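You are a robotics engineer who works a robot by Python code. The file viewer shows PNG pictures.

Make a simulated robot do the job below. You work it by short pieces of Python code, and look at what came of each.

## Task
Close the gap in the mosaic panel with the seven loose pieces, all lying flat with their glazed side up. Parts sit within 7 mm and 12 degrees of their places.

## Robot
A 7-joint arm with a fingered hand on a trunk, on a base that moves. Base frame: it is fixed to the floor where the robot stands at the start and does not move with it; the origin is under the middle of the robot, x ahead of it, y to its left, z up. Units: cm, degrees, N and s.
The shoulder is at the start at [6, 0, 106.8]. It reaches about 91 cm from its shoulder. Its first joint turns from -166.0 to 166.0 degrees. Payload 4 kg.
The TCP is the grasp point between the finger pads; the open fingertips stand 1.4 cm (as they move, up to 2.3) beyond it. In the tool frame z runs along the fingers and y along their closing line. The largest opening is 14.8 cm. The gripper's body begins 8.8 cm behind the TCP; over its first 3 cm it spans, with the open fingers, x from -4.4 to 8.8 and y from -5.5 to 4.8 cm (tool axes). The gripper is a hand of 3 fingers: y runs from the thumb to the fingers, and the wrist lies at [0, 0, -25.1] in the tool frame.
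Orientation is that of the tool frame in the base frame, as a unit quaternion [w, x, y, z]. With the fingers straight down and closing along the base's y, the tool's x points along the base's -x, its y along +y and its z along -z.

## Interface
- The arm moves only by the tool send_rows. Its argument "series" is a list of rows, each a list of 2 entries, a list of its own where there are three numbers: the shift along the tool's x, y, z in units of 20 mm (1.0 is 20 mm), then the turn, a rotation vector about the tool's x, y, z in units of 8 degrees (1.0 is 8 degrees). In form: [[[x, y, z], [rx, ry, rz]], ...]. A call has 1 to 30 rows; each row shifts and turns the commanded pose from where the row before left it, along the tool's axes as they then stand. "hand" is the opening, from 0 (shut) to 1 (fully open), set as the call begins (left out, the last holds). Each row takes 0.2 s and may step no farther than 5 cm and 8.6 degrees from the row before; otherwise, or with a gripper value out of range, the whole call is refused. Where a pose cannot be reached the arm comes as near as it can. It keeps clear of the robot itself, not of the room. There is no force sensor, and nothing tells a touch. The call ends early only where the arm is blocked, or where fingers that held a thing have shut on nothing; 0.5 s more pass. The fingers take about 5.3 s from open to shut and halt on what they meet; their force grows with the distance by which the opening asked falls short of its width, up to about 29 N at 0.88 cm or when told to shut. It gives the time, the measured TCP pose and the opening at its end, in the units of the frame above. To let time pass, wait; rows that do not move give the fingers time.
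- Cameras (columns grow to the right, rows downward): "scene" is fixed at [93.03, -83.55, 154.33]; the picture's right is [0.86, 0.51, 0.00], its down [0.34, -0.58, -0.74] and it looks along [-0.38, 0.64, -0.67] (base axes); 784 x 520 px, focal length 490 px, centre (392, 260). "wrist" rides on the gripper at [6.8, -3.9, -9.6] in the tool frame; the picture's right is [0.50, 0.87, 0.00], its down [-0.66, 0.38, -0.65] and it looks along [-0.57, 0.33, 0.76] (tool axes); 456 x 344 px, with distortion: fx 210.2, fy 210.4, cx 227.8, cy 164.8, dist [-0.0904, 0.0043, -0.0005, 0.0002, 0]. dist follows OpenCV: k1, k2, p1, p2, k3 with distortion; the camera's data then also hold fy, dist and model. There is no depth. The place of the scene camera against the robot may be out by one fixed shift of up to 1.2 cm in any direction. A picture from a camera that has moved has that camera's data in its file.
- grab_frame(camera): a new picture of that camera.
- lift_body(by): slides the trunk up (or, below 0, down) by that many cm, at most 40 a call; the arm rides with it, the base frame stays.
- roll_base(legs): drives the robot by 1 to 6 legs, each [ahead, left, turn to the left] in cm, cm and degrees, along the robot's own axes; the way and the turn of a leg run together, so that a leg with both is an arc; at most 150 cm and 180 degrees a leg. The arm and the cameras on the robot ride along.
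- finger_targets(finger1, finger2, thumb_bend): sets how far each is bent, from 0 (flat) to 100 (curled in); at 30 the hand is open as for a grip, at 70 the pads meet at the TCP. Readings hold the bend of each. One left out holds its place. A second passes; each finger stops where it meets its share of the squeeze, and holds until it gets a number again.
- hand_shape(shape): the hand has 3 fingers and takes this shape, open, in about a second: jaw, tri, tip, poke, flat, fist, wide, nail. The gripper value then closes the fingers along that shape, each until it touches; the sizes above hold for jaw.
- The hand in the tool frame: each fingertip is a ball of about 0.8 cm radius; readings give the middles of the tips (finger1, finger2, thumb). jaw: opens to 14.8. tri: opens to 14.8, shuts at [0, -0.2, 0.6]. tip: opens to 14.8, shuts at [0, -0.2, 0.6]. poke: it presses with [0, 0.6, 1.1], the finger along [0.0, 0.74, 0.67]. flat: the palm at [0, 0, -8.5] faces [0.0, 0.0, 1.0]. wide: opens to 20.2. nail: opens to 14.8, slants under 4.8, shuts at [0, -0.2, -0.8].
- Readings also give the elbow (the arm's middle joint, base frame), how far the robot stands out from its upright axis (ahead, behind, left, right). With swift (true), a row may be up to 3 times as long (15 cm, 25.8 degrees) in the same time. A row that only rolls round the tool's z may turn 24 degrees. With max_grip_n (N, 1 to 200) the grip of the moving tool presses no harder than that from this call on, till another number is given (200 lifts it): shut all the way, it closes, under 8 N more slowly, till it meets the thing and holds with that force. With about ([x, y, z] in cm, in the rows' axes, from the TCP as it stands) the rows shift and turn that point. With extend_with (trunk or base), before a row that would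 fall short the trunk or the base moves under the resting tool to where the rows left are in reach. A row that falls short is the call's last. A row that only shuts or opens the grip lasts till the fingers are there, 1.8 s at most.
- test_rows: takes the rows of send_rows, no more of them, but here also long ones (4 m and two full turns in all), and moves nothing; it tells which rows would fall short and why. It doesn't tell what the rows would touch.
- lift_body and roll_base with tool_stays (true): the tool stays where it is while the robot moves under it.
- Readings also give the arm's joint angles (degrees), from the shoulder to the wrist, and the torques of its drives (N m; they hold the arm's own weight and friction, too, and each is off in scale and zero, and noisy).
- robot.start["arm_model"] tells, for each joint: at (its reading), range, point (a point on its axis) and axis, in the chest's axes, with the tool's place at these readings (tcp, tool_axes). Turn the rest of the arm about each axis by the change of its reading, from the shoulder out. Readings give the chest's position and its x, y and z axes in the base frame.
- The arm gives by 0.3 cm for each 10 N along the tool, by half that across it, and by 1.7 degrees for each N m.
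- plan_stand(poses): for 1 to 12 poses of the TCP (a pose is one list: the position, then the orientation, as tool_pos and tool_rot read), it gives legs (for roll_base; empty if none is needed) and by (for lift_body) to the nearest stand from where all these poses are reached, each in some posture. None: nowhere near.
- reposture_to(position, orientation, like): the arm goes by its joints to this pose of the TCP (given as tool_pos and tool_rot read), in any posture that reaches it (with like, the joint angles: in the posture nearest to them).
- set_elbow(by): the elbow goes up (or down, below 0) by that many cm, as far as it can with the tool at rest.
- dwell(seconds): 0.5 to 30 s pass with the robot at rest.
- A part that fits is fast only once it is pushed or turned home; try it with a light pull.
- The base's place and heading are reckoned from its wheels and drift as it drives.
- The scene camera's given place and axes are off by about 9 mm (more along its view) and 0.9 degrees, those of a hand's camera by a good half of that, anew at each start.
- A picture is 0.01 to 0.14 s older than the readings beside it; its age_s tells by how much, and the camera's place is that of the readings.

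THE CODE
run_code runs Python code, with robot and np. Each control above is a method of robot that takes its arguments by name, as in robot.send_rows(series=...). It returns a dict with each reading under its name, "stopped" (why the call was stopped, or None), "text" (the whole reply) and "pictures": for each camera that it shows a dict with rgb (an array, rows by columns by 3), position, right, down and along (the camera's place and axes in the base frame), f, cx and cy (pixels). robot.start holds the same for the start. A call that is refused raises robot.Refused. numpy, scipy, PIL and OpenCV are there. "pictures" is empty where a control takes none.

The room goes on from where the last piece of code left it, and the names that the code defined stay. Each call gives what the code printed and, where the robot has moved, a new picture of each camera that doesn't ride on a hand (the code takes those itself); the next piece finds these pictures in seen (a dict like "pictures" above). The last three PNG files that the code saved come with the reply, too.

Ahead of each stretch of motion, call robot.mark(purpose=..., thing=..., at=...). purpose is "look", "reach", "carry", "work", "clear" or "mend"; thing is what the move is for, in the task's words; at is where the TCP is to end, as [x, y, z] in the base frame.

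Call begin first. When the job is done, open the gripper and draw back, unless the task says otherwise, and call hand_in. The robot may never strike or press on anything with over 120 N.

Request:
begin()

```text
The code runs in /workdir/runs/start0.
time_s: 0.0
tool_pos: [22.32, -24.84, 112.39]
tool_rot: [0.0, 0.0, 1.0, 0.0]
width: 14.79
shape: jaw
bend: [30.0, 30.0, 30.0]
fingertips: [[7.09, 4.14, 0.61], [-7.11, 4.09, 0.62], [0.0, -8.15, 0.59]]
joint angles: [11.0, -14.3, -37.5, 112.6, -8.8, 79.0, -135.9]
joint torques: [-0.31, -2.26, 1.2, -6.26, 0.01, 0.0, 0.04]
elbow: [0.21, -1.18, 140.06]
trunk travel left (down, up): [-50.3, 8.7]
robot x, y, heading: [0.03, -0.02, -0.1]
stands out: [30.6, 28.5, 32.1, 33.9]
chest position: [0.03, -0.01, 106.87]
chest axes: [[1.0, 0.0, 0.0], [0.0, 1.0, 0.0], [0.0, 0.0, 1.0]]
at 0 s; pictures: scene
```

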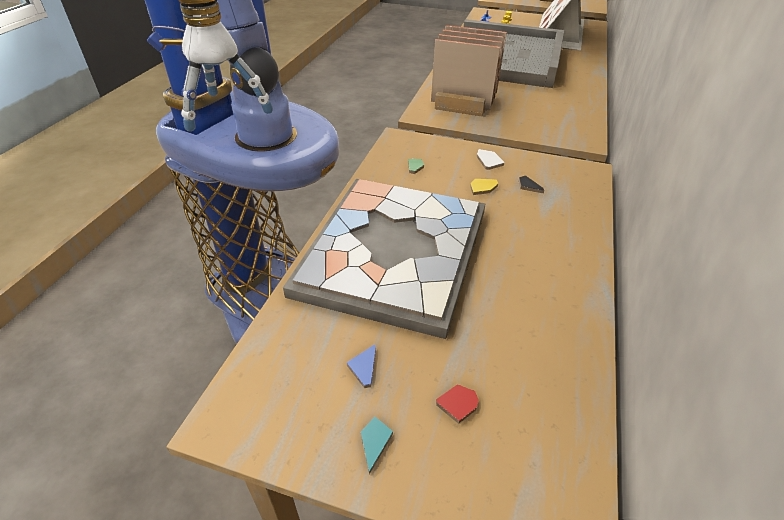

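```python
import numpy as np, cv2
from PIL import Image
print(robot.start.keys())
for k,v in robot.start.items():
    if k not in('pictures',): print(k,v)
p=robot.start['pictures']['scene']
print({k:v for k,v in p.items() if k!='rgb'})
im=Image.fromarray(p['rgb'])
im.crop((260,120,620,500)).resize((1440,1520),Image.BICUBIC).save('s0.png')
w=robot.grab_frame(camera='wrist')
print(w['text'])
pw=w['pictures']['wrist']
print({k:v for k,v in pw.items() if k!='rgb'})
Image.fromarray(pw['rgb']).resize((912,688),Image.BICUBIC).save('w0.png')
```

```text
dict_keys(['stopped', 'text', 'time_s', 'tool_pos', 'tool_rot', 'width', 'shape', 'bend', 'fingertips', 'joint angles', 'joint torques', 'elbow', 'trunk travel left (down, up)', 'robot x, y, heading', 'stands out', 'chest position', 'chest axes', 'pictures', 'arm_model'])
stopped None
text time_s: 0.0
tool_pos: [22.32, -24.84, 112.39]
tool_rot: [0.0, 0.0, 1.0, 0.0]
width: 14.79
shape: jaw
bend: [30.0, 30.0, 30.0]
fingertips: [[7.09, 4.14, 0.61], [-7.11, 4.09, 0.62], [0.0, -8.15, 0.59]]
joint angles: [11.0, -14.3, -37.5, 112.6, -8.8, 79.0, -135.9]
joint torques: [-0.31, -2.26, 1.2, -6.26, 0.01, 0.0, 0.04]
elbow: [0.21, -1.18, 140.06]
trunk travel left (down, up): [-50.3, 8.7]
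robot x, y, heading: [0.03, -0.02, -0.1]
stands out: [30.6, 28.5, 32.1, 33.9]
chest position: [0.03, -0.01, 106.87]
chest axes: [[1.0, 0.0, 0.0], [0.0, 1.0, 0.0], [0.0, 0.0, 1.0]]
time_s 0.0
tool_pos [22.32, -24.84, 112.39]
tool_rot [0.0, 0.0, 1.0, 0.0]
width 14.79
shape jaw
bend [30.0, 30.0, 30.0]
fingertips [[7.09, 4.14, 0.61], [-7.11, 4.09, 0.62], [0.0, -8.15, 0.59]]
joint angles [11.0, -14.3, -37.5, 112.6, -8.8, 79.0, -135.9]
joint torques [-0.31, -2.26, 1.2, -6.26, 0.01, 0.0, 0.04]
elbow [0.21, -1.18, 140.06]
trunk travel left (down, up) [-50.3, 8.7]
robot x, y, heading [0.03, -0.02, -0.1]
stands out [30.6, 28.5, 32.1, 33.9]
chest position [0.03, -0.01, 106.87]
chest axes [[1.0, 0.0, 0.0], [0.0, 1.0, 0.0], [0.0, 0.0, 1.0]]
arm_model {'at': [10.98, -14.33, -37.46, 112.56, -8.83, 79.03, -135.87], 'range': [[-164.0, 164.0], [-84.0, 118.0], [-147.0, 147.0], [2.0, 147.0], [-164.0, 164.0], [-115.0, 115.0], [-172.0, 172.0]], 'point': [[6.0, 0.0, -16.17], [6.0, 0.0, 0.02], [3.55, 0.47, 9.8], [0.16, -1.13, 33.35], [7.31, -9.31, 34.92], [22.34, -24.8, 30.73], [22.34, -24.81, 23.73]], 'axis': [[0.0, 0.0, -1.0], [0.1904, 0.9817, 0.0], [-0.243, 0.0471, 0.9689], [0.7297, 0.667, 0.1505], [0.6834, -0.7047, -0.1904], [0.7179, 0.6962, -0.0001], [-0.0001, -0.0001, -1.0]], 'slides': [False, False, False, False, False, False, False], 'tcp': [22.34, -24.81, 5.67], 'tool_axes': [[-1.0, 0.0001, 0.0001], [0.0001, 1.0, -0.0001], [-0.0001, -0.0001, -1.0]]}
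{'position': array([ 93.03, -83.55, 154.33]), 'right': array([0.8616, 0.5076, 0.    ]), 'down': array([ 0.3419, -0.5803, -0.7392]), 'along': array([-0.3752,  0.6369, -0.6735]), 'f': 489.5, 'cx': 392.0, 'cy': 260.0, 'age_s': 0.095}
taken
{'position': array([ 15.63, -28.72, 121.92]), 'right': array([-4.999e-01,  8.662e-01, -8.000e-04]), 'down': array([0.6547, 0.3784, 0.6544]), 'along': array([ 0.567 ,  0.3266, -0.7562]), 'f': 210.2, 'cx': 227.8, 'cy': 164.8, 'fy': 210.4, 'dist': array([-0.0904,  0.0043, -0.0005,  0.0002,  0.    ]), 'model': 'radial', 'age_s': 0.024}
at 0 s; pictures: s0.png, w0.png
```

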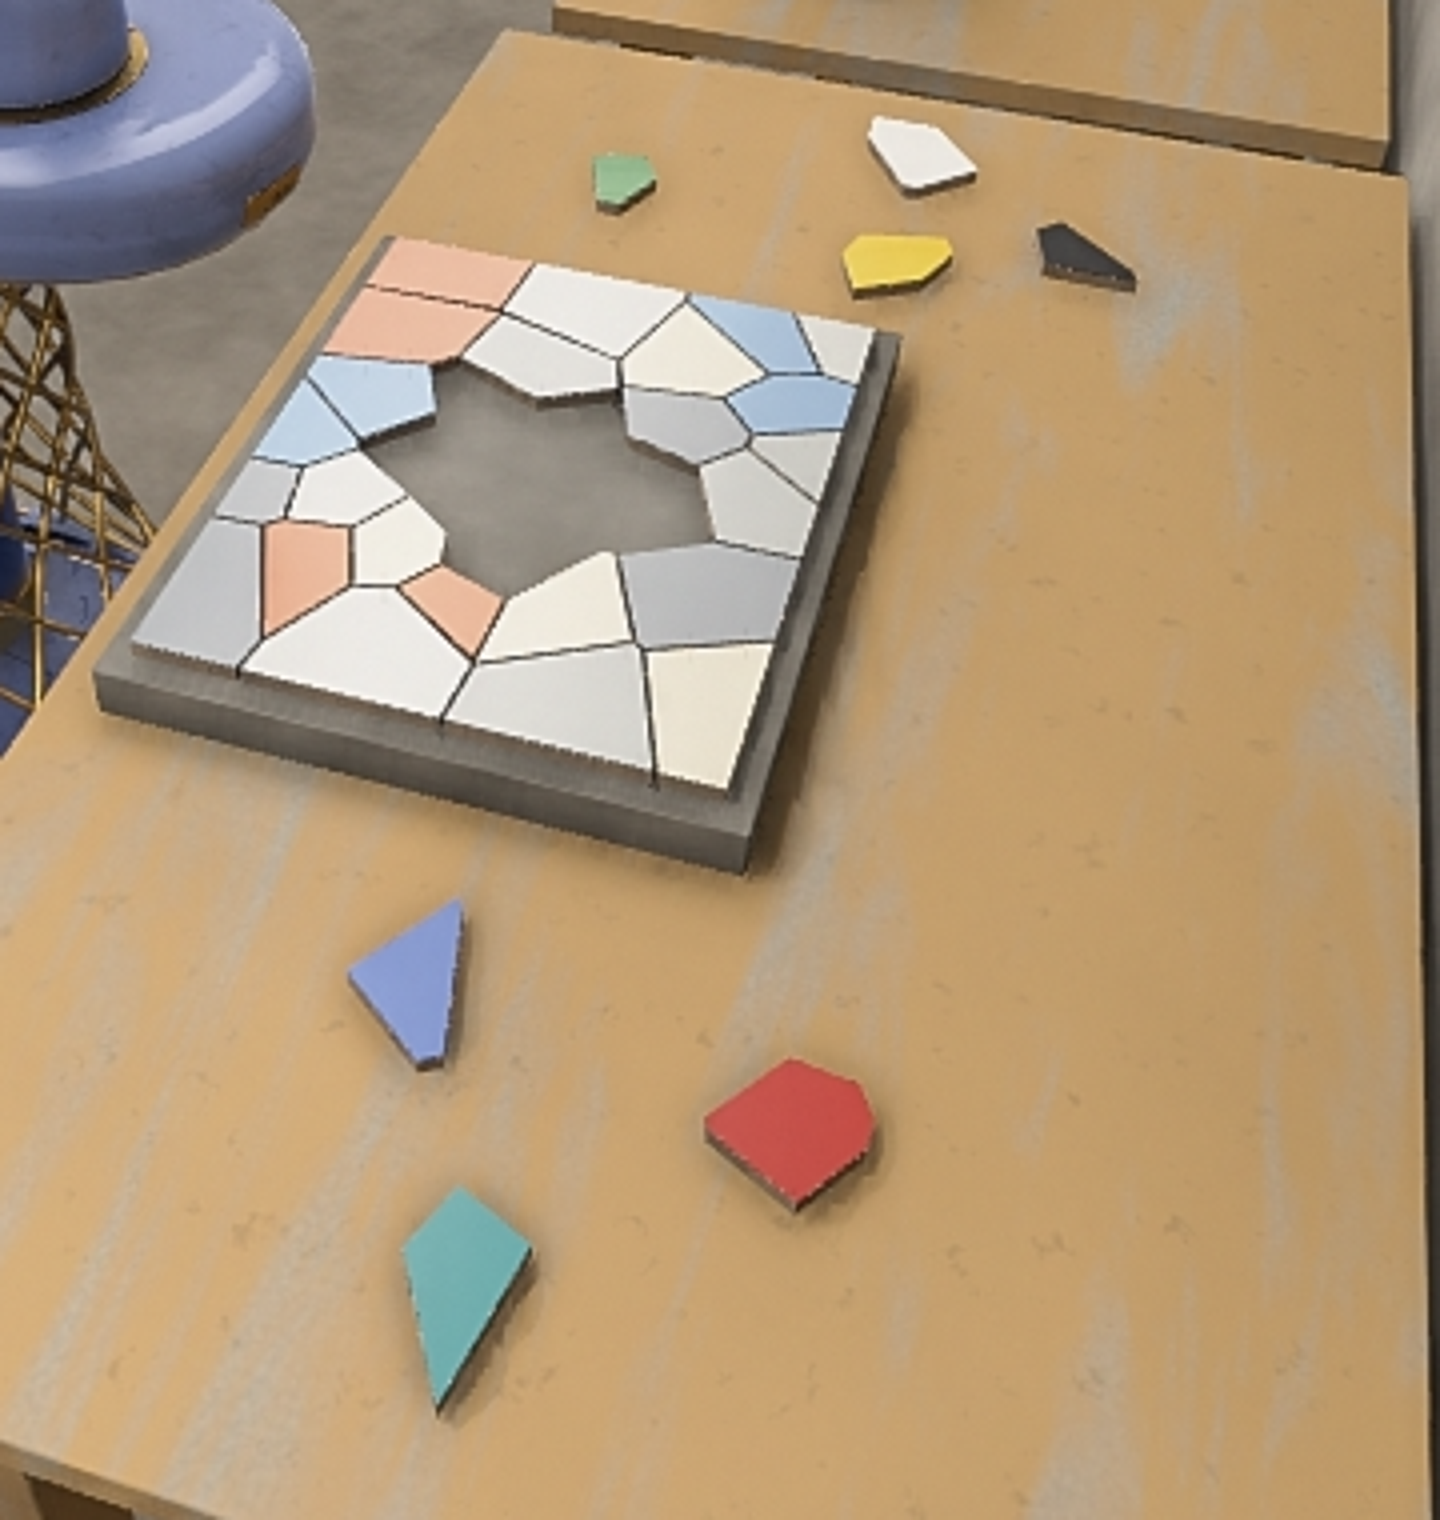

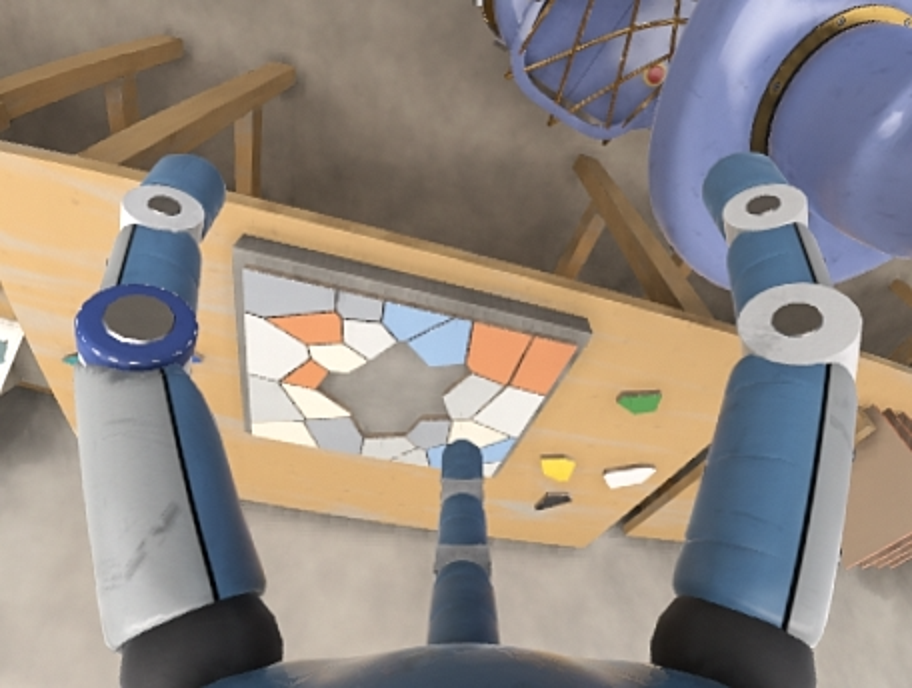

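```python
from scipy.spatial.transform import Rotation as Rot
S0=p; W0=pw
def ray(c,uv):
    uv=np.atleast_2d(np.array(uv,float))
    fy=c.get('fy',c['f'])
    if 'dist' in c:
        K=np.array([[c['f'],0,c['cx']],[0,fy,c['cy']],[0,0,1]])
        n=cv2.undistortPointsIter(uv.reshape(-1,1,2),K,np.array(c['dist']),None,None,(3,50,1e-8)).reshape(-1,2)
    else:
        n=np.c_[(uv[:,0]-c['cx'])/c['f'],(uv[:,1]-c['cy'])/fy]
    d=n[:,:1]*c['right']+n[:,1:]*c['down']+c['along']
    return d/np.linalg.norm(d,axis=1,keepdims=True)
def onplane(c,uv,z):
    d=ray(c,uv); t=(z-c['position'][2])/d[:,2]
    return c['position']+d*t[:,None]
def proj(c,P):
    P=np.atleast_2d(np.array(P,float))-c['position']
    z=P@c['along']; x=P@c['right']/z; y=P@c['down']/z
    if 'dist' in c:
        k1,k2,p1,p2,k3=c['dist']; r2=x*x+y*y
        r2c=np.minimum(r2,4.0)
        g=1+k1*r2c+k2*r2c**2+k3*r2c**3
        x,y=x*g+2*p1*x*y+p2*(r2+2*x*x),y*g+p1*(r2+2*y*y)+2*p2*x*y
    u=np.c_[x*c['f']+c['cx'],y*c.get('fy',c['f'])+c['cy']]
    u[z<0.1]=-1000
    return u
def tri(cs,uvs):
    A=np.zeros((3,3));b=np.zeros(3);L=[]
    for c,uv in zip(cs,uvs):
        d=ray(c,uv)[0];M=np.eye(3)-np.outer(d,d);A+=M;b+=M@c['position'];L.append((M,c['position']))
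    X=np.linalg.solve(A,b)
    return X,[np.linalg.norm(M@(X-o)) for M,o in L]
def zoom(c,box,s,name,grid=10):
    from PIL import ImageDraw
    rgb=c['rgb'] if isinstance(c,dict) else c
    im=Image.fromarray(rgb).crop(box).resize(((box[2]-box[0])*s,(box[3]-box[1])*s),Image.BICUBIC)
    d=ImageDraw.Draw(im)
    if grid:
        for u in range((box[0]//grid+1)*grid,box[2],grid):
            X=(u+.5-box[0])*s; d.line([X,0,X,8],fill=(255,0,0)); d.text((X-8,10),str(u),fill=(255,0,0))
        for v in range((box[1]//grid+1)*grid,box[3],grid):
            Y=(v+.5-box[1])*s; d.line([0,Y,8,Y],fill=(255,0,0)); d.text((10,Y-5),str(v),fill=(255,0,0))
    im.save(name)
zoom(W0,(100,105,340,275),6,'a.png')
zoom(S0,(275,165,495,345),7,'b.png')
```

```text
at 0 s; pictures: a.png, b.png
```

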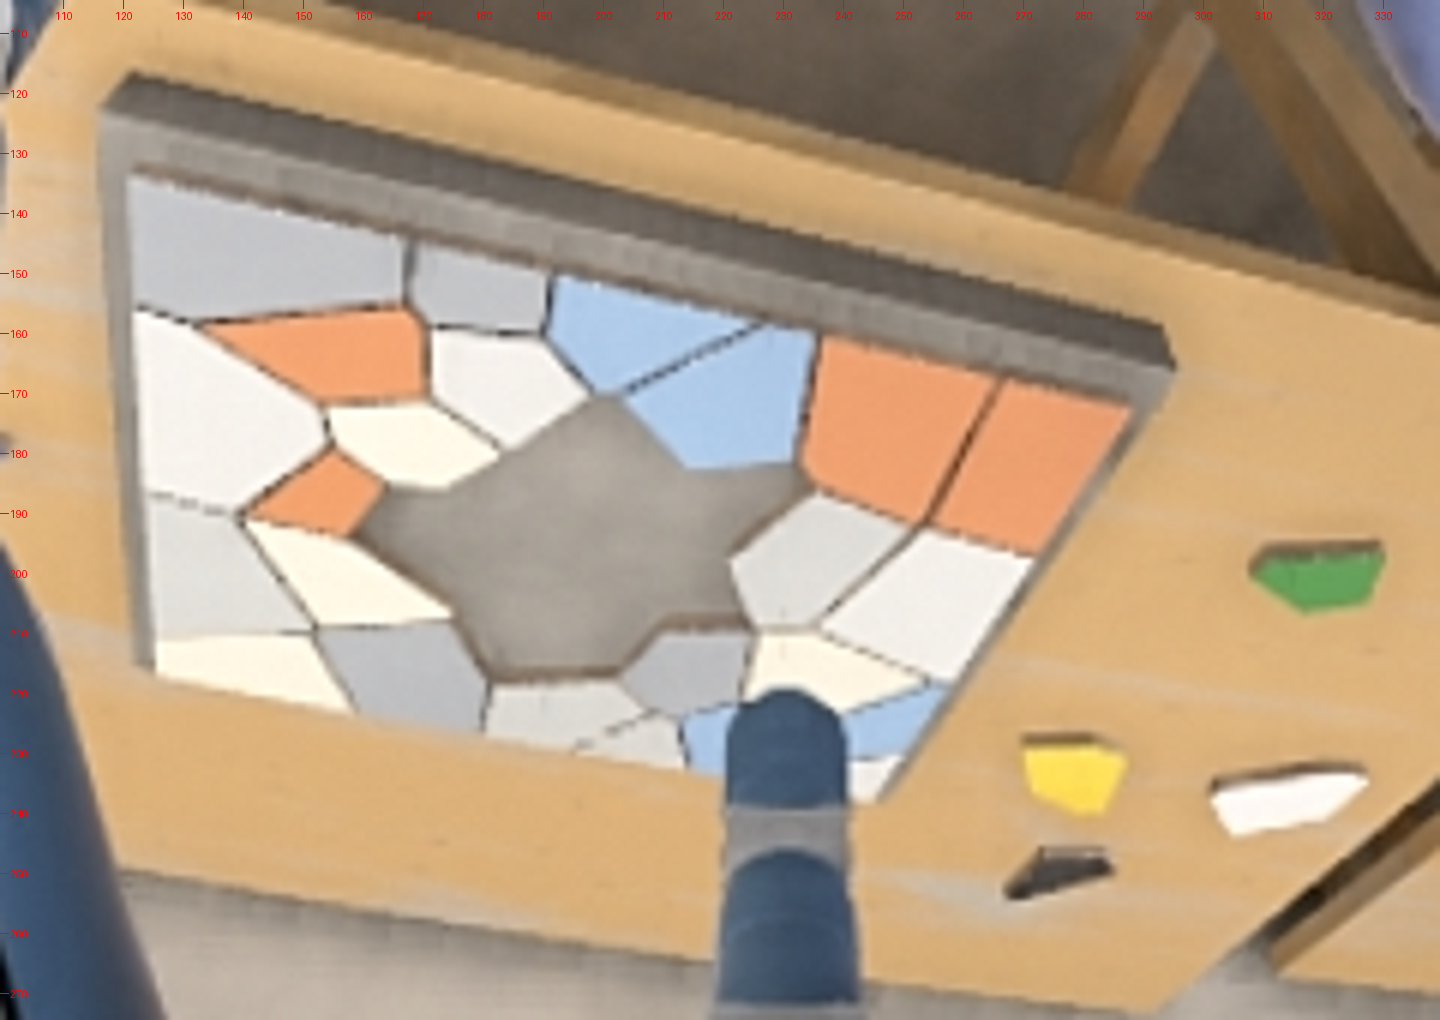

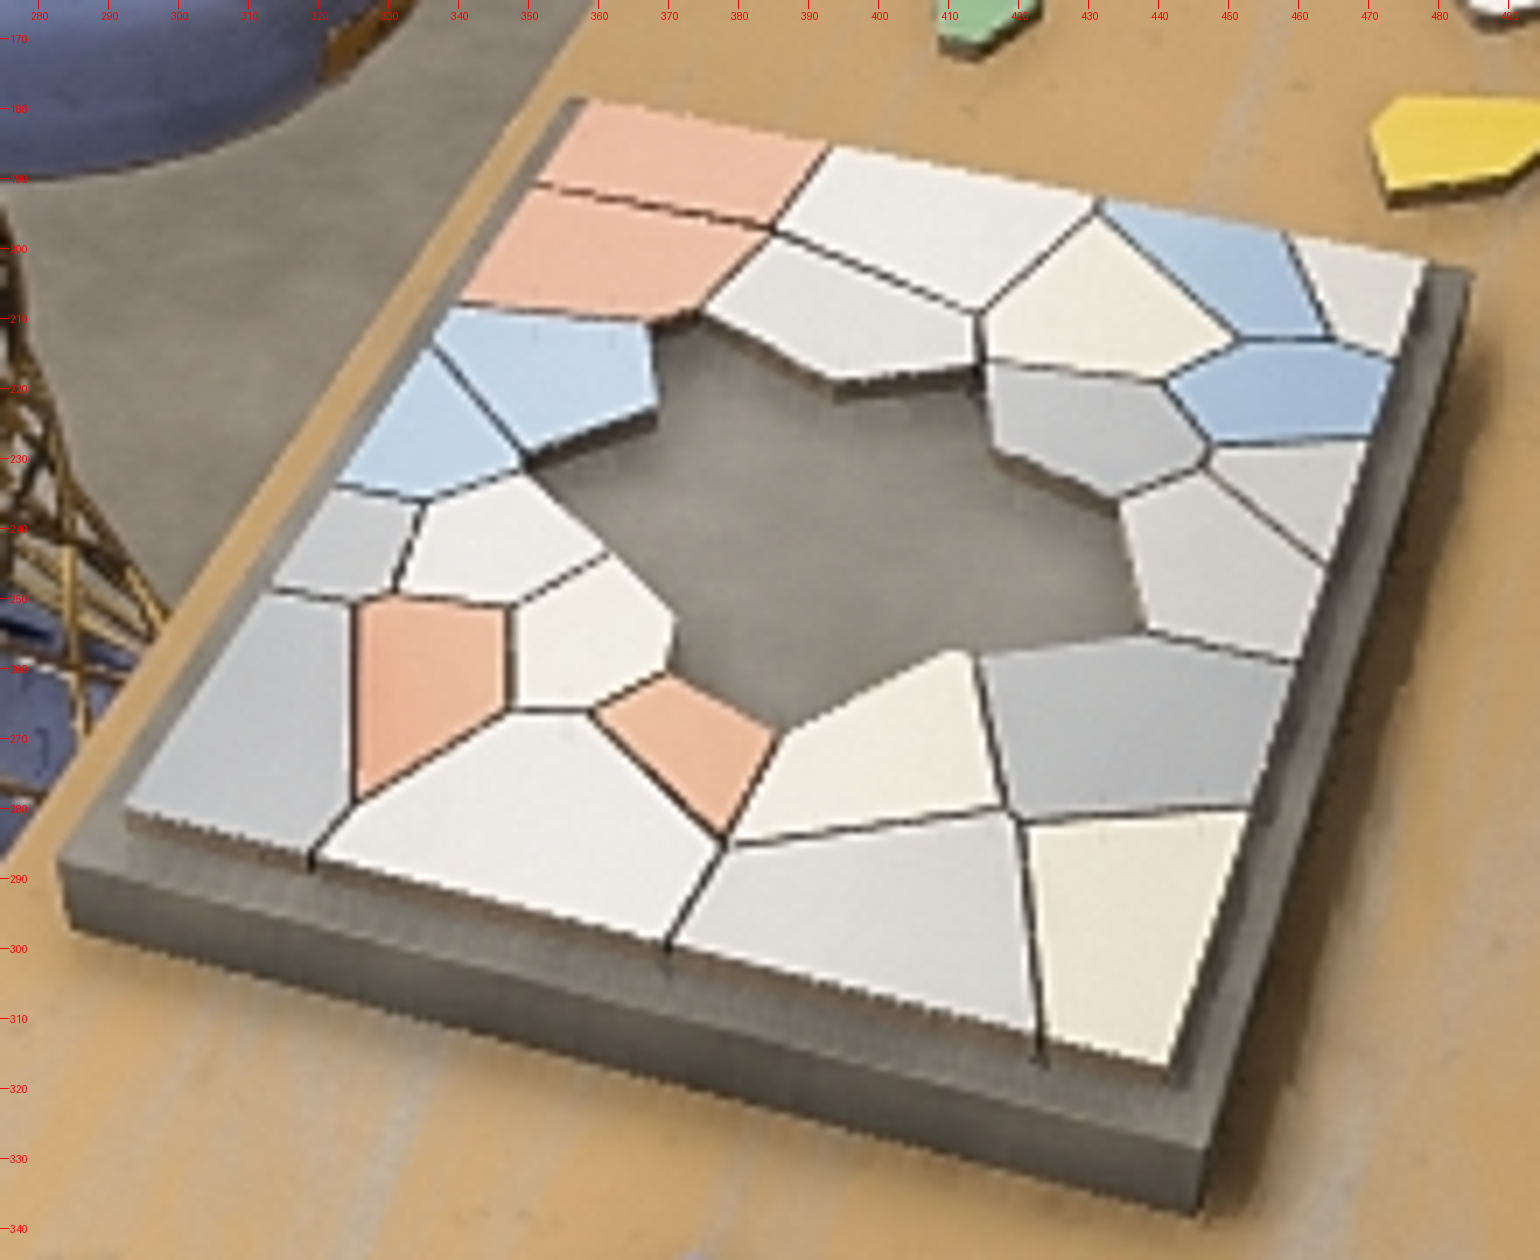

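```python
sp=np.array([(124,806),(590,100),(1166,1065),(1425,262),(354,803),(724,848),(776,231),(1100,208),(510,607),(1012,815),(422,502)])/7-.5+[275,165]
wp=np.array([(126,176),(1133,406),(156,674),(874,802),(195,324),(240,516),(922,526),(932,682),(428,401),(315,628),(545,334)])/6-.5+[100,105]
for a,b in zip(sp,wp):
    X,e=tri([S0,W0],[a,b]);print(X.round(2),np.round(e,2))
def topview(c,z,x0,x1,y0,y1,s):
    # picture: right = -y , up = +x
    xs=x1-(np.arange(int((x1-x0)*s))+.5)/s; ys=y1-(np.arange(int((y1-y0)*s))+.5)/s
    X,Y=np.meshgrid(xs,ys,indexing='ij')
    uv=proj(c,np.c_[X.ravel(),Y.ravel(),np.full(X.size,z)]).astype(np.float32)
    return cv2.remap(c['rgb'],uv[:,0].reshape(X.shape),uv[:,1].reshape(X.shape),cv2.INTER_CUBIC)
```

```text
[ 43.38 -36.02  89.21] [0.29 0.29]
[35.55 -2.08 89.56] [0.44 0.44]
[ 71.41 -29.47  88.42] [0.16 0.16]
[63.51  5.09 88.81] [0.17 0.17]
[ 48.49 -32.63  89.02] [0.25 0.25]
[ 57.86 -28.75  88.72] [0.23 0.23]
[44.73 -4.91 89.24] [0.33 0.33]
[53.27  1.6  89.16] [0.4 0.4]
[ 47.71 -24.25  89.27] [0.06 0.06]
[ 63.85 -23.85  88.59] [0.01 0.01]
[ 42.81 -21.79  89.31] [0.01 0.01]
at 0 s; pictures: none, as the robot has not moved
```

```python
from PIL import ImageDraw
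def tv_save(c,z,x0,x1,y0,y1,s,name,g=5,polys=()):
    im=Image.fromarray(topview(c,z,x0,x1,y0,y1,s)); d=ImageDraw.Draw(im)
    for x in np.arange(np.ceil(x0/g)*g,x1,g):
        Y=(x1-x)*s; d.line([0,Y,8,Y],fill=(255,0,0)); d.text((10,Y-5),'%g'%x,fill=(255,0,0))
    for y in np.arange(np.ceil(y0/g)*g,y1,g):
        X=(y1-y)*s; d.line([X,0,X,8],fill=(255,0,0)); d.text((X-8,10),'%g'%y,fill=(255,0,0))
    for P in polys:
        q=[((y1-a[1])*s,(x1-a[0])*s) for a in P]; d.line(q+q[:1],fill=(255,0,255),width=1)
    if name: im.save(name)
    return im
tv_save(S0,86.5,25,95,-72,32,14,'a.png')
tv_save(S0,89,30,80,-42,10,24,'b.png')
# heights from vertical edge at the front corner
for uv in [(1166,1065),(1166,1083),(1203,1150),(1196,1216)]:
    u=np.array(uv)/7-.5+[275,165]; d=ray(S0,u)[0]; print(u, d/np.hypot(d[0],d[1]))
```

```text
[441.07142857 316.64285714] [-0.37269037  0.92795576 -1.13488864]
[441.07142857 319.21428571] [-0.37195027  0.92825266 -1.14669184]
[446.35714286 328.78571429] [-0.35391294  0.93527837 -1.18854858]
[445.35714286 338.21428571] [-0.35363535  0.93538336 -1.23511569]
at 0 s; pictures: a.png, b.png
```

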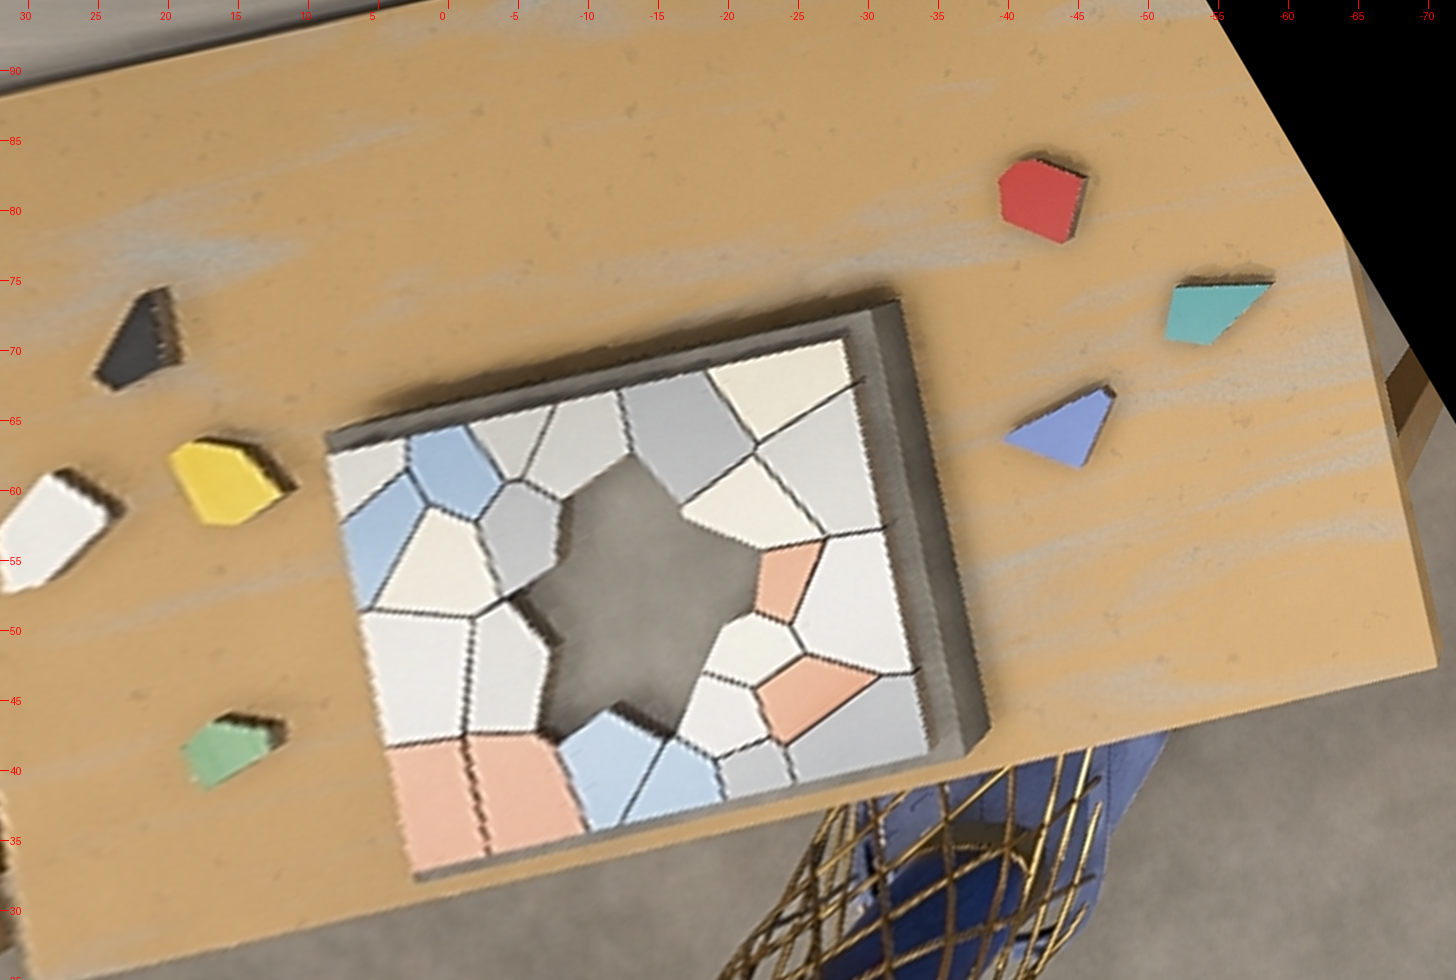

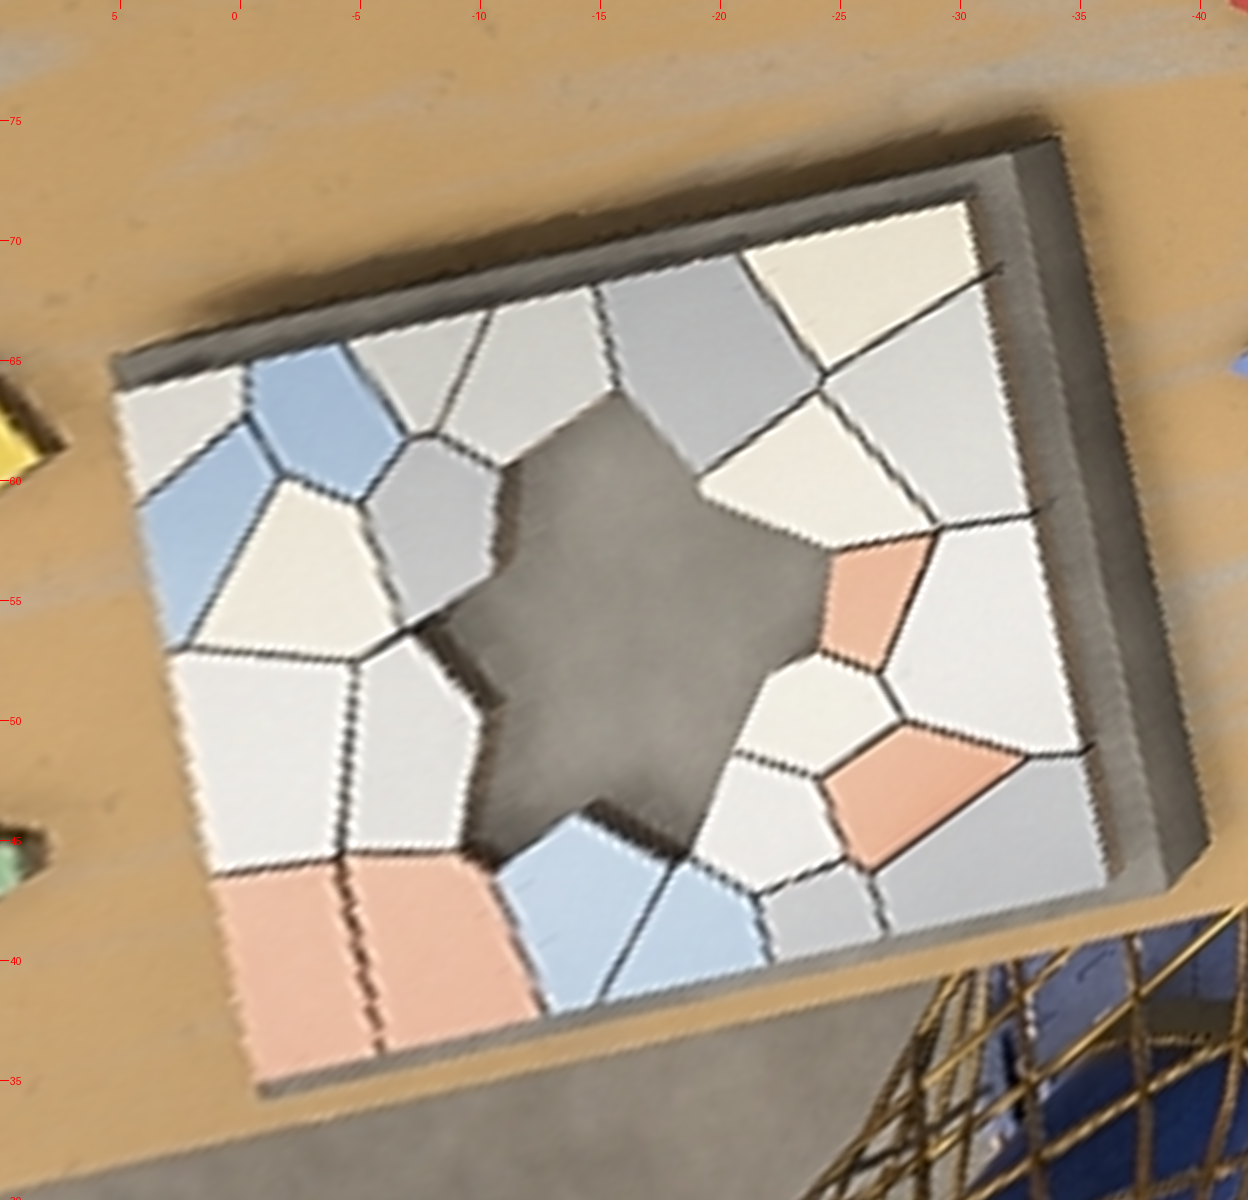

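```python
def grab(cam,n=1):
    cs=[robot.grab_frame(camera=cam)['pictures'][cam] for _ in range(n)]
    c=dict(cs[-1]); c['rgb']=np.mean([k['rgb'].astype(float) for k in cs],0).round().astype(np.uint8)
    return c
S1=grab('scene',4)
print(np.abs(S1['rgb'].astype(float)-S0['rgb']).mean())
cen={'green':(41.5,15.8),'white':(57,28.3),'yellow':(60.7,15.8),'black':(70.5,22.3),'blue':(64.3,-44.2),'red':(80.8,-42.3),'teal':(73,-54.6)}
ims=[]
for k,(x,y) in cen.items():
    x=round(x);y=round(y)
    ims.append(tv_save(S1,86.4,x-6,x+6,y-6,y+6,40,None,g=1))
M=Image.new('RGB',(480*3,480*3))
for i,im in enumerate(ims): M.paste(im,(480*(i%3),480*(i//3)))
M.save('a.png')
zoom(S1,(400,140,550,200),10,'b.png')
```

```text
0.647933836996337
at 0 s; pictures: a.png, b.png
```

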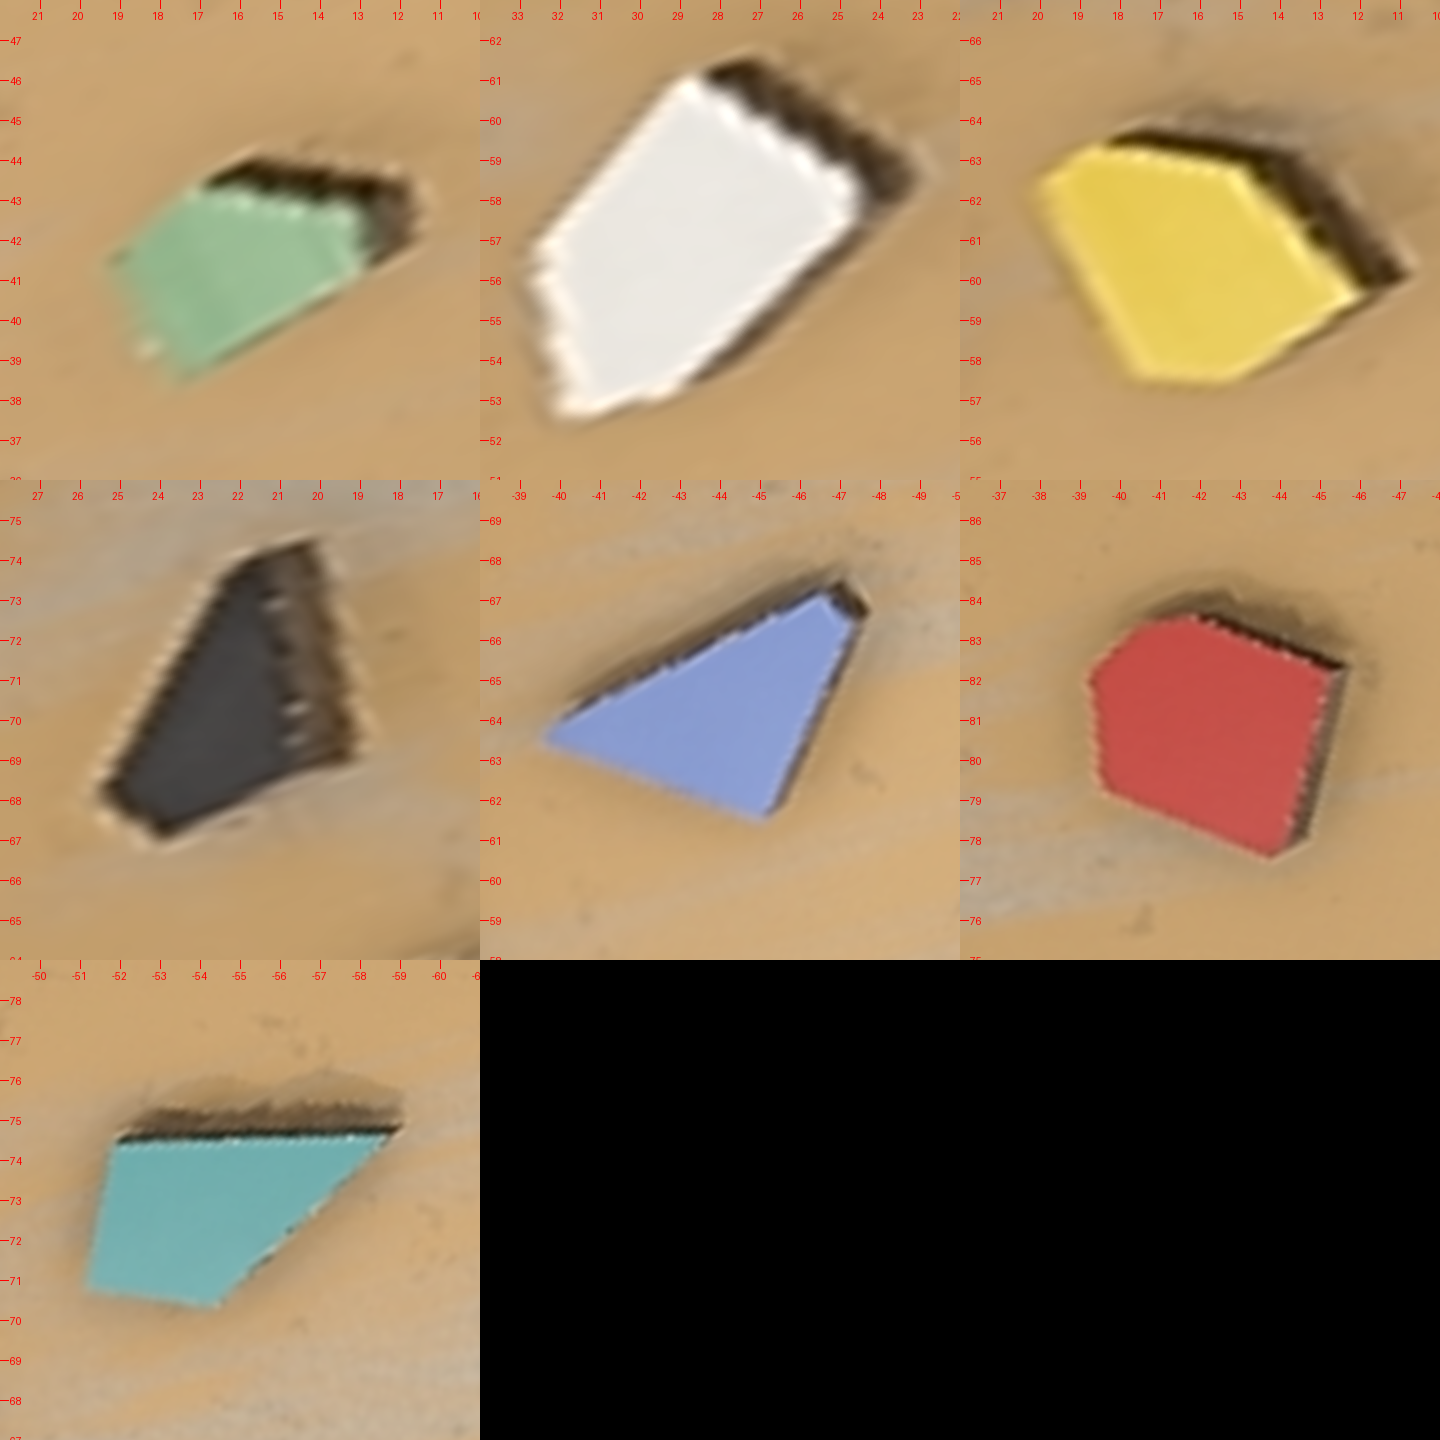

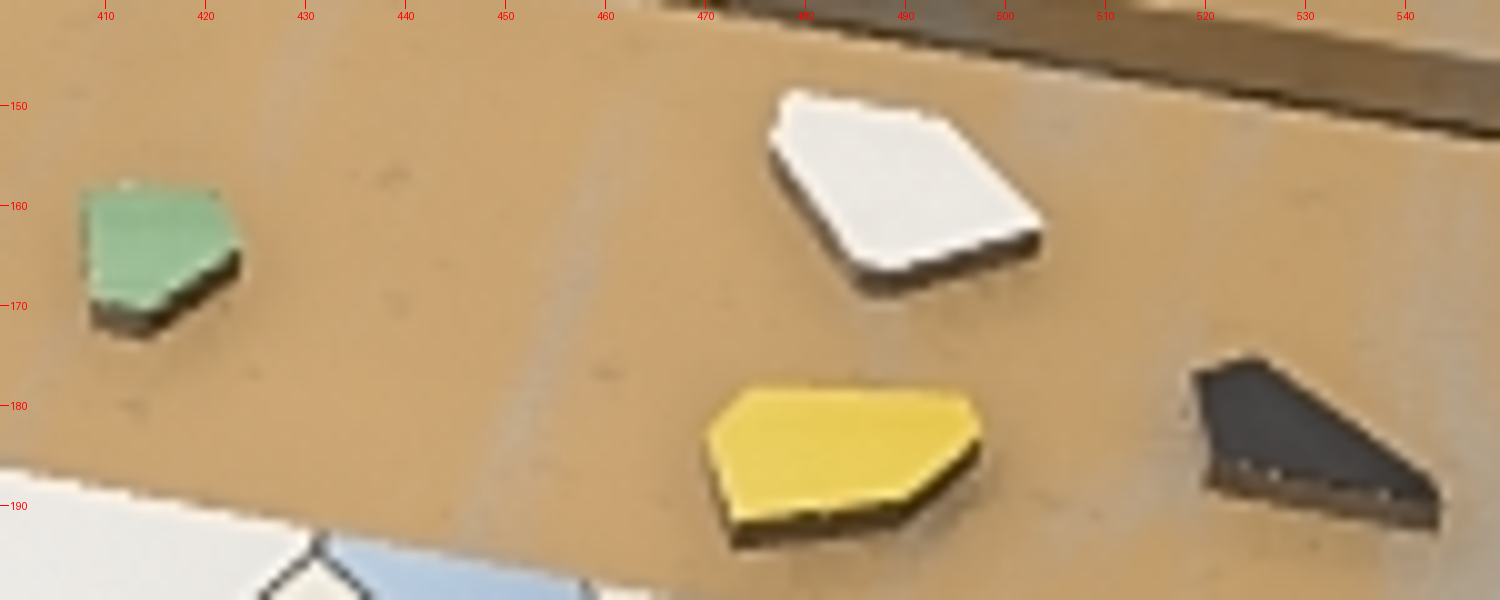

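```python
def pp(L,u0,v0,x1,y1,s=40):
    L=np.array(L,float); P=np.c_[x1-(L[:,1]-v0)/s,y1-(L[:,0]-u0)/s]
    return P if area(P)>0 else P[::-1]
def area(P): return .5*np.sum(P[:,0]*np.roll(P[:,1],-1)-P[:,1]*np.roll(P[:,0],-1))
def centroid(P):
    Q=np.roll(P,-1,0); c=P[:,0]*Q[:,1]-P[:,1]*Q[:,0]
    return ((P+Q)*c[:,None]).sum(0)/(3*c.sum())
PC={'green':pp([(108,262),(197,188),(358,208),(362,272),(180,382)],0,0,48,22),
'white':pp([(690,72),(855,175),(860,215),(680,390),(555,420),(528,250)],480,0,63,34),
'yellow':pp([(1038,182),(1095,145),(1245,165),(1368,295),(1228,383),(1135,380)],960,0,67,22),
'black':pp([(98,792),(228,568),(258,562),(295,775),(165,842)],0,480,76,28),
'blue':pp([(540,740),(825,592),(853,622),(763,823)],480,480,70,-38),
'red':pp([(1087,680),(1140,627),(1192,614),(1327,672),(1277,857),(1102,790)],960,480,87,-36),
'teal':pp([(113,1143),(392,1134),(218,1305),(87,1290)],0,960,79,-49)}
GAP=pp([(617,390),(697,478),(702,497),(832,552),(820,652),(768,677),(735,752),(692,855),(678,860),(580,812),(497,875),(462,850),(480,712),(412,632),(492,575),(502,468)],0,0,80,10,24)
print(area(GAP),{k:round(area(P),1) for k,P in PC.items()},sum(area(P) for P in PC.values()))
def desc(P):
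    e=np.roll(P,-1,0)-P; L=np.linalg.norm(e,axis=1); a=np.degrees(np.arctan2(e[:,1],e[:,0]))
    ang=180-((a-np.roll(a,1)+180)%360-180)
    return ' '.join('<%d> %.1f'%(x,l) for x,l in zip(ang,L))
for k,P in PC.items(): print(k,desc(P))
print(desc(GAP)); print(GAP.round(1))
try:
    import shapely; print(shapely.__version__)
except Exception as e: print(e)
try:
    import matplotlib; print(matplotlib.__version__)
except Exception as e: print(e)
```

```text
203.9991319444444 {'green': np.float64(18.6), 'white': np.float64(41.7), 'yellow': np.float64(30.8), 'black': np.float64(18.6), 'blue': np.float64(20.3), 'red': np.float64(24.8), 'teal': np.float64(20.6)} 175.4134374999992
green <89> 5.3 <117> 1.6 <100> 4.1 <133> 2.9 <98> 3.5
white <128> 4.3 <85> 3.2 <149> 6.3 <127> 1.0 <129> 4.9 <100> 6.0
yellow <117> 2.3 <146> 4.1 <78> 4.5 <141> 3.8 <139> 1.7 <96> 5.5
black <116> 3.7 <107> 5.4 <88> 0.8 <131> 6.5 <96> 2.1
blue <93> 5.5 <112> 1.0 <105> 8.0 <47> 5.9
red <118> 4.7 <84> 4.8 <98> 3.7 <142> 1.3 <149> 1.9 <127> 2.8
teal <86> 3.3 <128> 6.1 <42> 7.0 <101> 3.7
<129> 4.5 <229> 4.1 <85> 4.4 <227> 5.8 <118> 1.8 <107> 4.3 <243> 4.5 <134> 0.6 <132> 4.7 <181> 3.4 <220> 2.4 <122> 4.2 <106> 5.9 <232> 0.8 <152> 5.0 <98> 5.8
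[[ 60.5 -10.9]
 [ 56.  -10.5]
 [ 53.7  -7.2]
 [ 50.3 -10. ]
 [ 44.6  -9.2]
 [ 43.5 -10.7]
 [ 46.2 -14.2]
 [ 44.2 -18.2]
 [ 44.4 -18.8]
 [ 48.7 -20.6]
 [ 51.8 -22. ]
 [ 52.8 -24.2]
 [ 57.  -24.7]
 [ 59.3 -19.2]
 [ 60.1 -19. ]
 [ 63.8 -15.7]]
No module named 'shapely'
No module named 'matplotlib'
at 0 s; pictures: none, as the robot has not moved
```

```python
import time
from scipy import ndimage, signal
res=0.15; X0=np.array([41.,-27.5]); N=168
def rast(P,X0=X0,N=N):
    m=np.zeros((N,N),np.uint8); q=((P-X0)/res)[:,::-1]
    cv2.fillPoly(m,[np.round(q*16).astype(np.int32)],1,shift=4); return m
def R2(a): a=np.radians(a); return np.array([[np.cos(a),-np.sin(a)],[np.sin(a),np.cos(a)]])
LOC={k:P-centroid(P) for k,P in PC.items()}
angs=np.arange(0,360,4)
KER={}
for k,L in LOC.items():
    for a in angs:
        m=rast(L@R2(a).T,np.array([-6.6,-6.6]),89)
        core=cv2.erode(m,np.ones((3,3),np.uint8))
        ring=cv2.dilate(m,cv2.getStructuringElement(cv2.MORPH_ELLIPSE,(9,9)))-m
        KER[k,a]=(ring.astype(np.float32)-4*core.astype(np.float32))/ring.sum()
def cands(occ,k,n=3):
    out=[]; free=(occ==0)
    for a in angs:
        s=cv2.filter2D(occ.astype(np.float32),-1,KER[k,a],borderType=cv2.BORDER_REPLICATE)
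        i=np.unravel_index(np.argmax(s),s.shape); out.append((s[i],k,a,X0+res*np.array(i)))
    out.sort(key=lambda t:-t[0]); keep=[]
    for o in out:
        if all(abs((o[2]-q[2]+180)%360-180)>20 or np.linalg.norm(o[3]-q[3])>1.5 for q in keep): keep.append(o)
        if len(keep)>=n:break
    return keep
t=time.time()
beam=[(0,[],1-rast(GAP))]
for step in range(7):
    nb=[]
    for sc,pl,occ in beam:
        used={q[1] for q in pl}
        for k in LOC:
            if k in used: continue
            for c in cands(occ,k,2):
                nb.append((sc+c[0],pl+[c],np.maximum(occ,rast(LOC[k]@R2(c[2]).T+c[3]))))
    nb.sort(key=lambda t:-t[0]); beam=[]; keys=set()
    for b in nb:
        key=frozenset((q[1],int(q[2]//24),tuple((q[3]//2).astype(int))) for q in b[1])
        if key in keys: continue
        keys.add(key); beam.append(b)
        if len(beam)>=8:break
    print(step,time.time()-t,[round(float(b[0]),2) for b in beam])
COL={'green':(80,170,80),'white':(240,240,240),'yellow':(240,210,50),'black':(40,40,40),'blue':(110,130,220),'red':(200,50,50),'teal':(70,170,170)}
def drawsol(polys,name=None,s=40):
    im=tv_save(S1,89,41,66,-27,-5,s,None,g=2); d=ImageDraw.Draw(im)
    for k,P in polys.items():
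        d.polygon([((-5-a[1])*s,(66-a[0])*s) for a in P],fill=COL[k],outline=(0,0,0))
    if name: im.save(name)
    return im
for q in beam[0][1]: print(q)
drawsol({q[1]:LOC[q[1]]@R2(q[2]).T+q[3] for q in beam[0][1]},'a.png')
```

```text
0 1.0097460746765137 [0.6, 0.6, 0.54, 0.54, 0.53, 0.53, 0.52, 0.5]
1 7.214532852172852 [1.14, 1.14, 1.14, 1.13, 1.13, 1.13, 1.13, 1.13]
2 12.367729902267456 [1.73, 1.72, 1.71, 1.7, 1.7, 1.68, 1.67, 1.67]
3 16.31462550163269 [2.3, 2.27, 2.27, 2.27, 2.26, 2.26, 2.25, 2.25]
4 19.281405687332153 [2.84, 2.83, 2.83, 2.8, 2.8, 2.8, 2.78, 2.78]
5 21.253417253494263 [3.38, 3.35, 3.34, 3.33, 3.33, 3.33, 3.32, 3.31]
6 22.265627145767212 [4.0, 4.0, 3.98, 3.98, 3.93, 3.9, 3.88, 3.87]
(np.float32(0.5984252), 'white', np.int64(348), array([ 59.6 , -14.45]))
(np.float32(0.53898305), 'red', np.int64(236), array([ 53.3 , -10.55]))
(np.float32(0.57686454), 'yellow', np.int64(92), array([ 47.6 , -12.05]))
(np.float32(0.5509434), 'green', np.int64(32), array([ 47.  , -18.05]))
(np.float32(0.5344203), 'black', np.int64(56), array([ 55.85, -22.4 ]))
(np.float32(0.52209496), 'blue', np.int64(4), array([ 56.45, -16.85]))
(np.float32(0.68316835), 'teal', np.int64(72), array([ 53.15, -20.  ]))
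at 0 s; pictures: a.png
```

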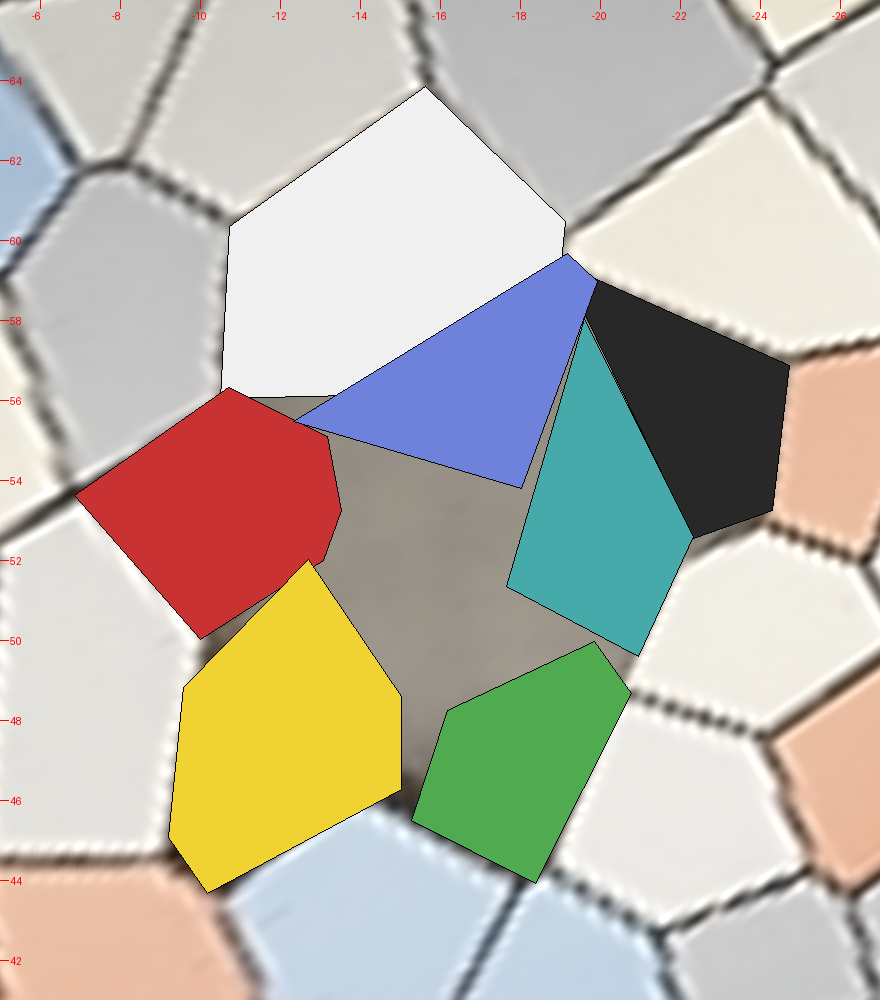

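```python
from scipy.optimize import least_squares
def w(u,v): return np.array([80-v/24,10-u/24])
E=[('A','B',(248,363),(245,415)),('A','C',(245,415),(138,505)),('B','C',(245,415),(283,477)),('B','D',(283,477),(360,500)),('B','E',(360,500),(405,437)),('B','F',(343,345),(405,437)),
('C','D',(283,477),(187,650)),('D','E',(360,500),(405,632)),('D','U',(405,632),(355,662)),('D','V',(355,662),(187,650)),('E','F',(405,437),(437,433)),('E','G',(437,433),(502,468)),('F','G',(492,312),(437,433)),
('G','H',(597,287),(617,388)),('H','I',(742,253),(825,376)),('H','K',(820,390),(697,478)),('I','J',(825,376),(985,275)),('J','K',(820,390),(937,528)),('J','M',(937,528),(1035,515)),('K','L',(937,528),(832,552)),
('L','M',(937,528),(882,673)),('L','N',(882,673),(820,652)),('M','N',(882,673),(903,720)),('M','O',(903,720),(1030,757)),('N','O',(903,720),(820,777)),('N','Q',(820,777),(735,752)),('O','Q',(820,777),(845,858)),('O','P',(1030,757),(868,875)),
('Q','X',(845,858),(757,893)),('Q','R',(757,893),(690,857)),('R','X',(757,893),(772,962)),('R','S',(678,860),(600,1000)),('S','T',(497,875),(548,1012)),('T','U',(462,850),(340,857)),('T','W',(340,857),(381,1050)),('U','V',(355,662),(340,857)),('V','W',(340,857),(212,875)),('X','P',(868,875),(888,935)),('X','O',(845,858),(868,875))]
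names=sorted({e[0] for e in E}|{e[1] for e in E})
A=[];b=[]
for a_,b_,p_,q_ in E:
    p_,q_=w(*p_),w(*q_); t=q_-p_; L=np.linalg.norm(t); t/=L; n=np.array([-t[1],t[0]]); i,j=names.index(a_),names.index(b_); wt=min(L,4)/4
    r=np.zeros(2*len(names)); r[2*i:2*i+2]=t; r[2*j:2*j+2]=-t; A.append(r*wt); b.append(0)
    r=np.zeros(2*len(names)); r[2*i:2*i+2]=n; r[2*j:2*j+2]=n; A.append(r*wt); b.append(2*n@p_*wt)
A=np.array(A);b=np.array(b); s=np.linalg.lstsq(A,b,rcond=None)[0]; print(np.abs(A@s-b).max(),np.std(A@s-b))
SE=dict(zip(names,s.reshape(-1,2)))
GE=[('H',(617,390),(697,478)),('K',(697,478),(702,497)),('K',(702,497),(832,552)),('L',(832,552),(820,652)),('N',(820,652),(768,677)),('N',(768,677),(735,752)),('Q',(735,752),(692,855)),('S',(678,860),(580,812)),('S',(580,812),(497,875)),('T',(497,875),(462,850)),('U',(462,850),(480,712)),('U',(480,712),(412,632)),('E',(412,632),(492,575)),('E',(492,575),(502,468)),('G',(502,468),(617,390))]
for k,p_,q_ in GE:
    p_,q_=w(*p_),w(*q_); t=q_-p_; t/=np.linalg.norm(t); n=np.array([-t[1],t[0]]); d=(p_-SE[k])@n
    print(k,SE[k].round(1),(SE[k]+2*(d+np.sign(d)*.1)*n).round(1))
```

```text
0.29092199801042984 0.07356225424948759
H [ 65.4 -20.6] [ 58.9 -13.5]
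K [ 59.8 -24.5] [ 57.1 -14.3]
K [ 59.8 -24.5] [ 55.  -22.5]
L [ 54.4 -25.6] [ 54.8 -22.9]
N [ 50.8 -24.2] [ 54.3 -22.5]
N [ 50.8 -24.2] [ 52.8 -19.6]
Q [ 45.  -22.3] [ 47.4 -16.6]
S [ 43.9 -14.6] [ 47.4 -16.3]
S [ 43.9 -14.6] [ 47.3 -12. ]
T [41.2 -7.6] [ 47.4 -12. ]
U [47.7 -7.4] [ 47.1 -12.1]
U [47.7 -7.4] [ 52.6 -13.2]
E [59.2 -8.3] [ 52.8 -12.9]
E [59.2 -8.3] [ 58.7 -13.4]
G [ 63.4 -10.6] [ 59.  -13.6]
at 0 s; pictures: none, as the robot has not moved
```

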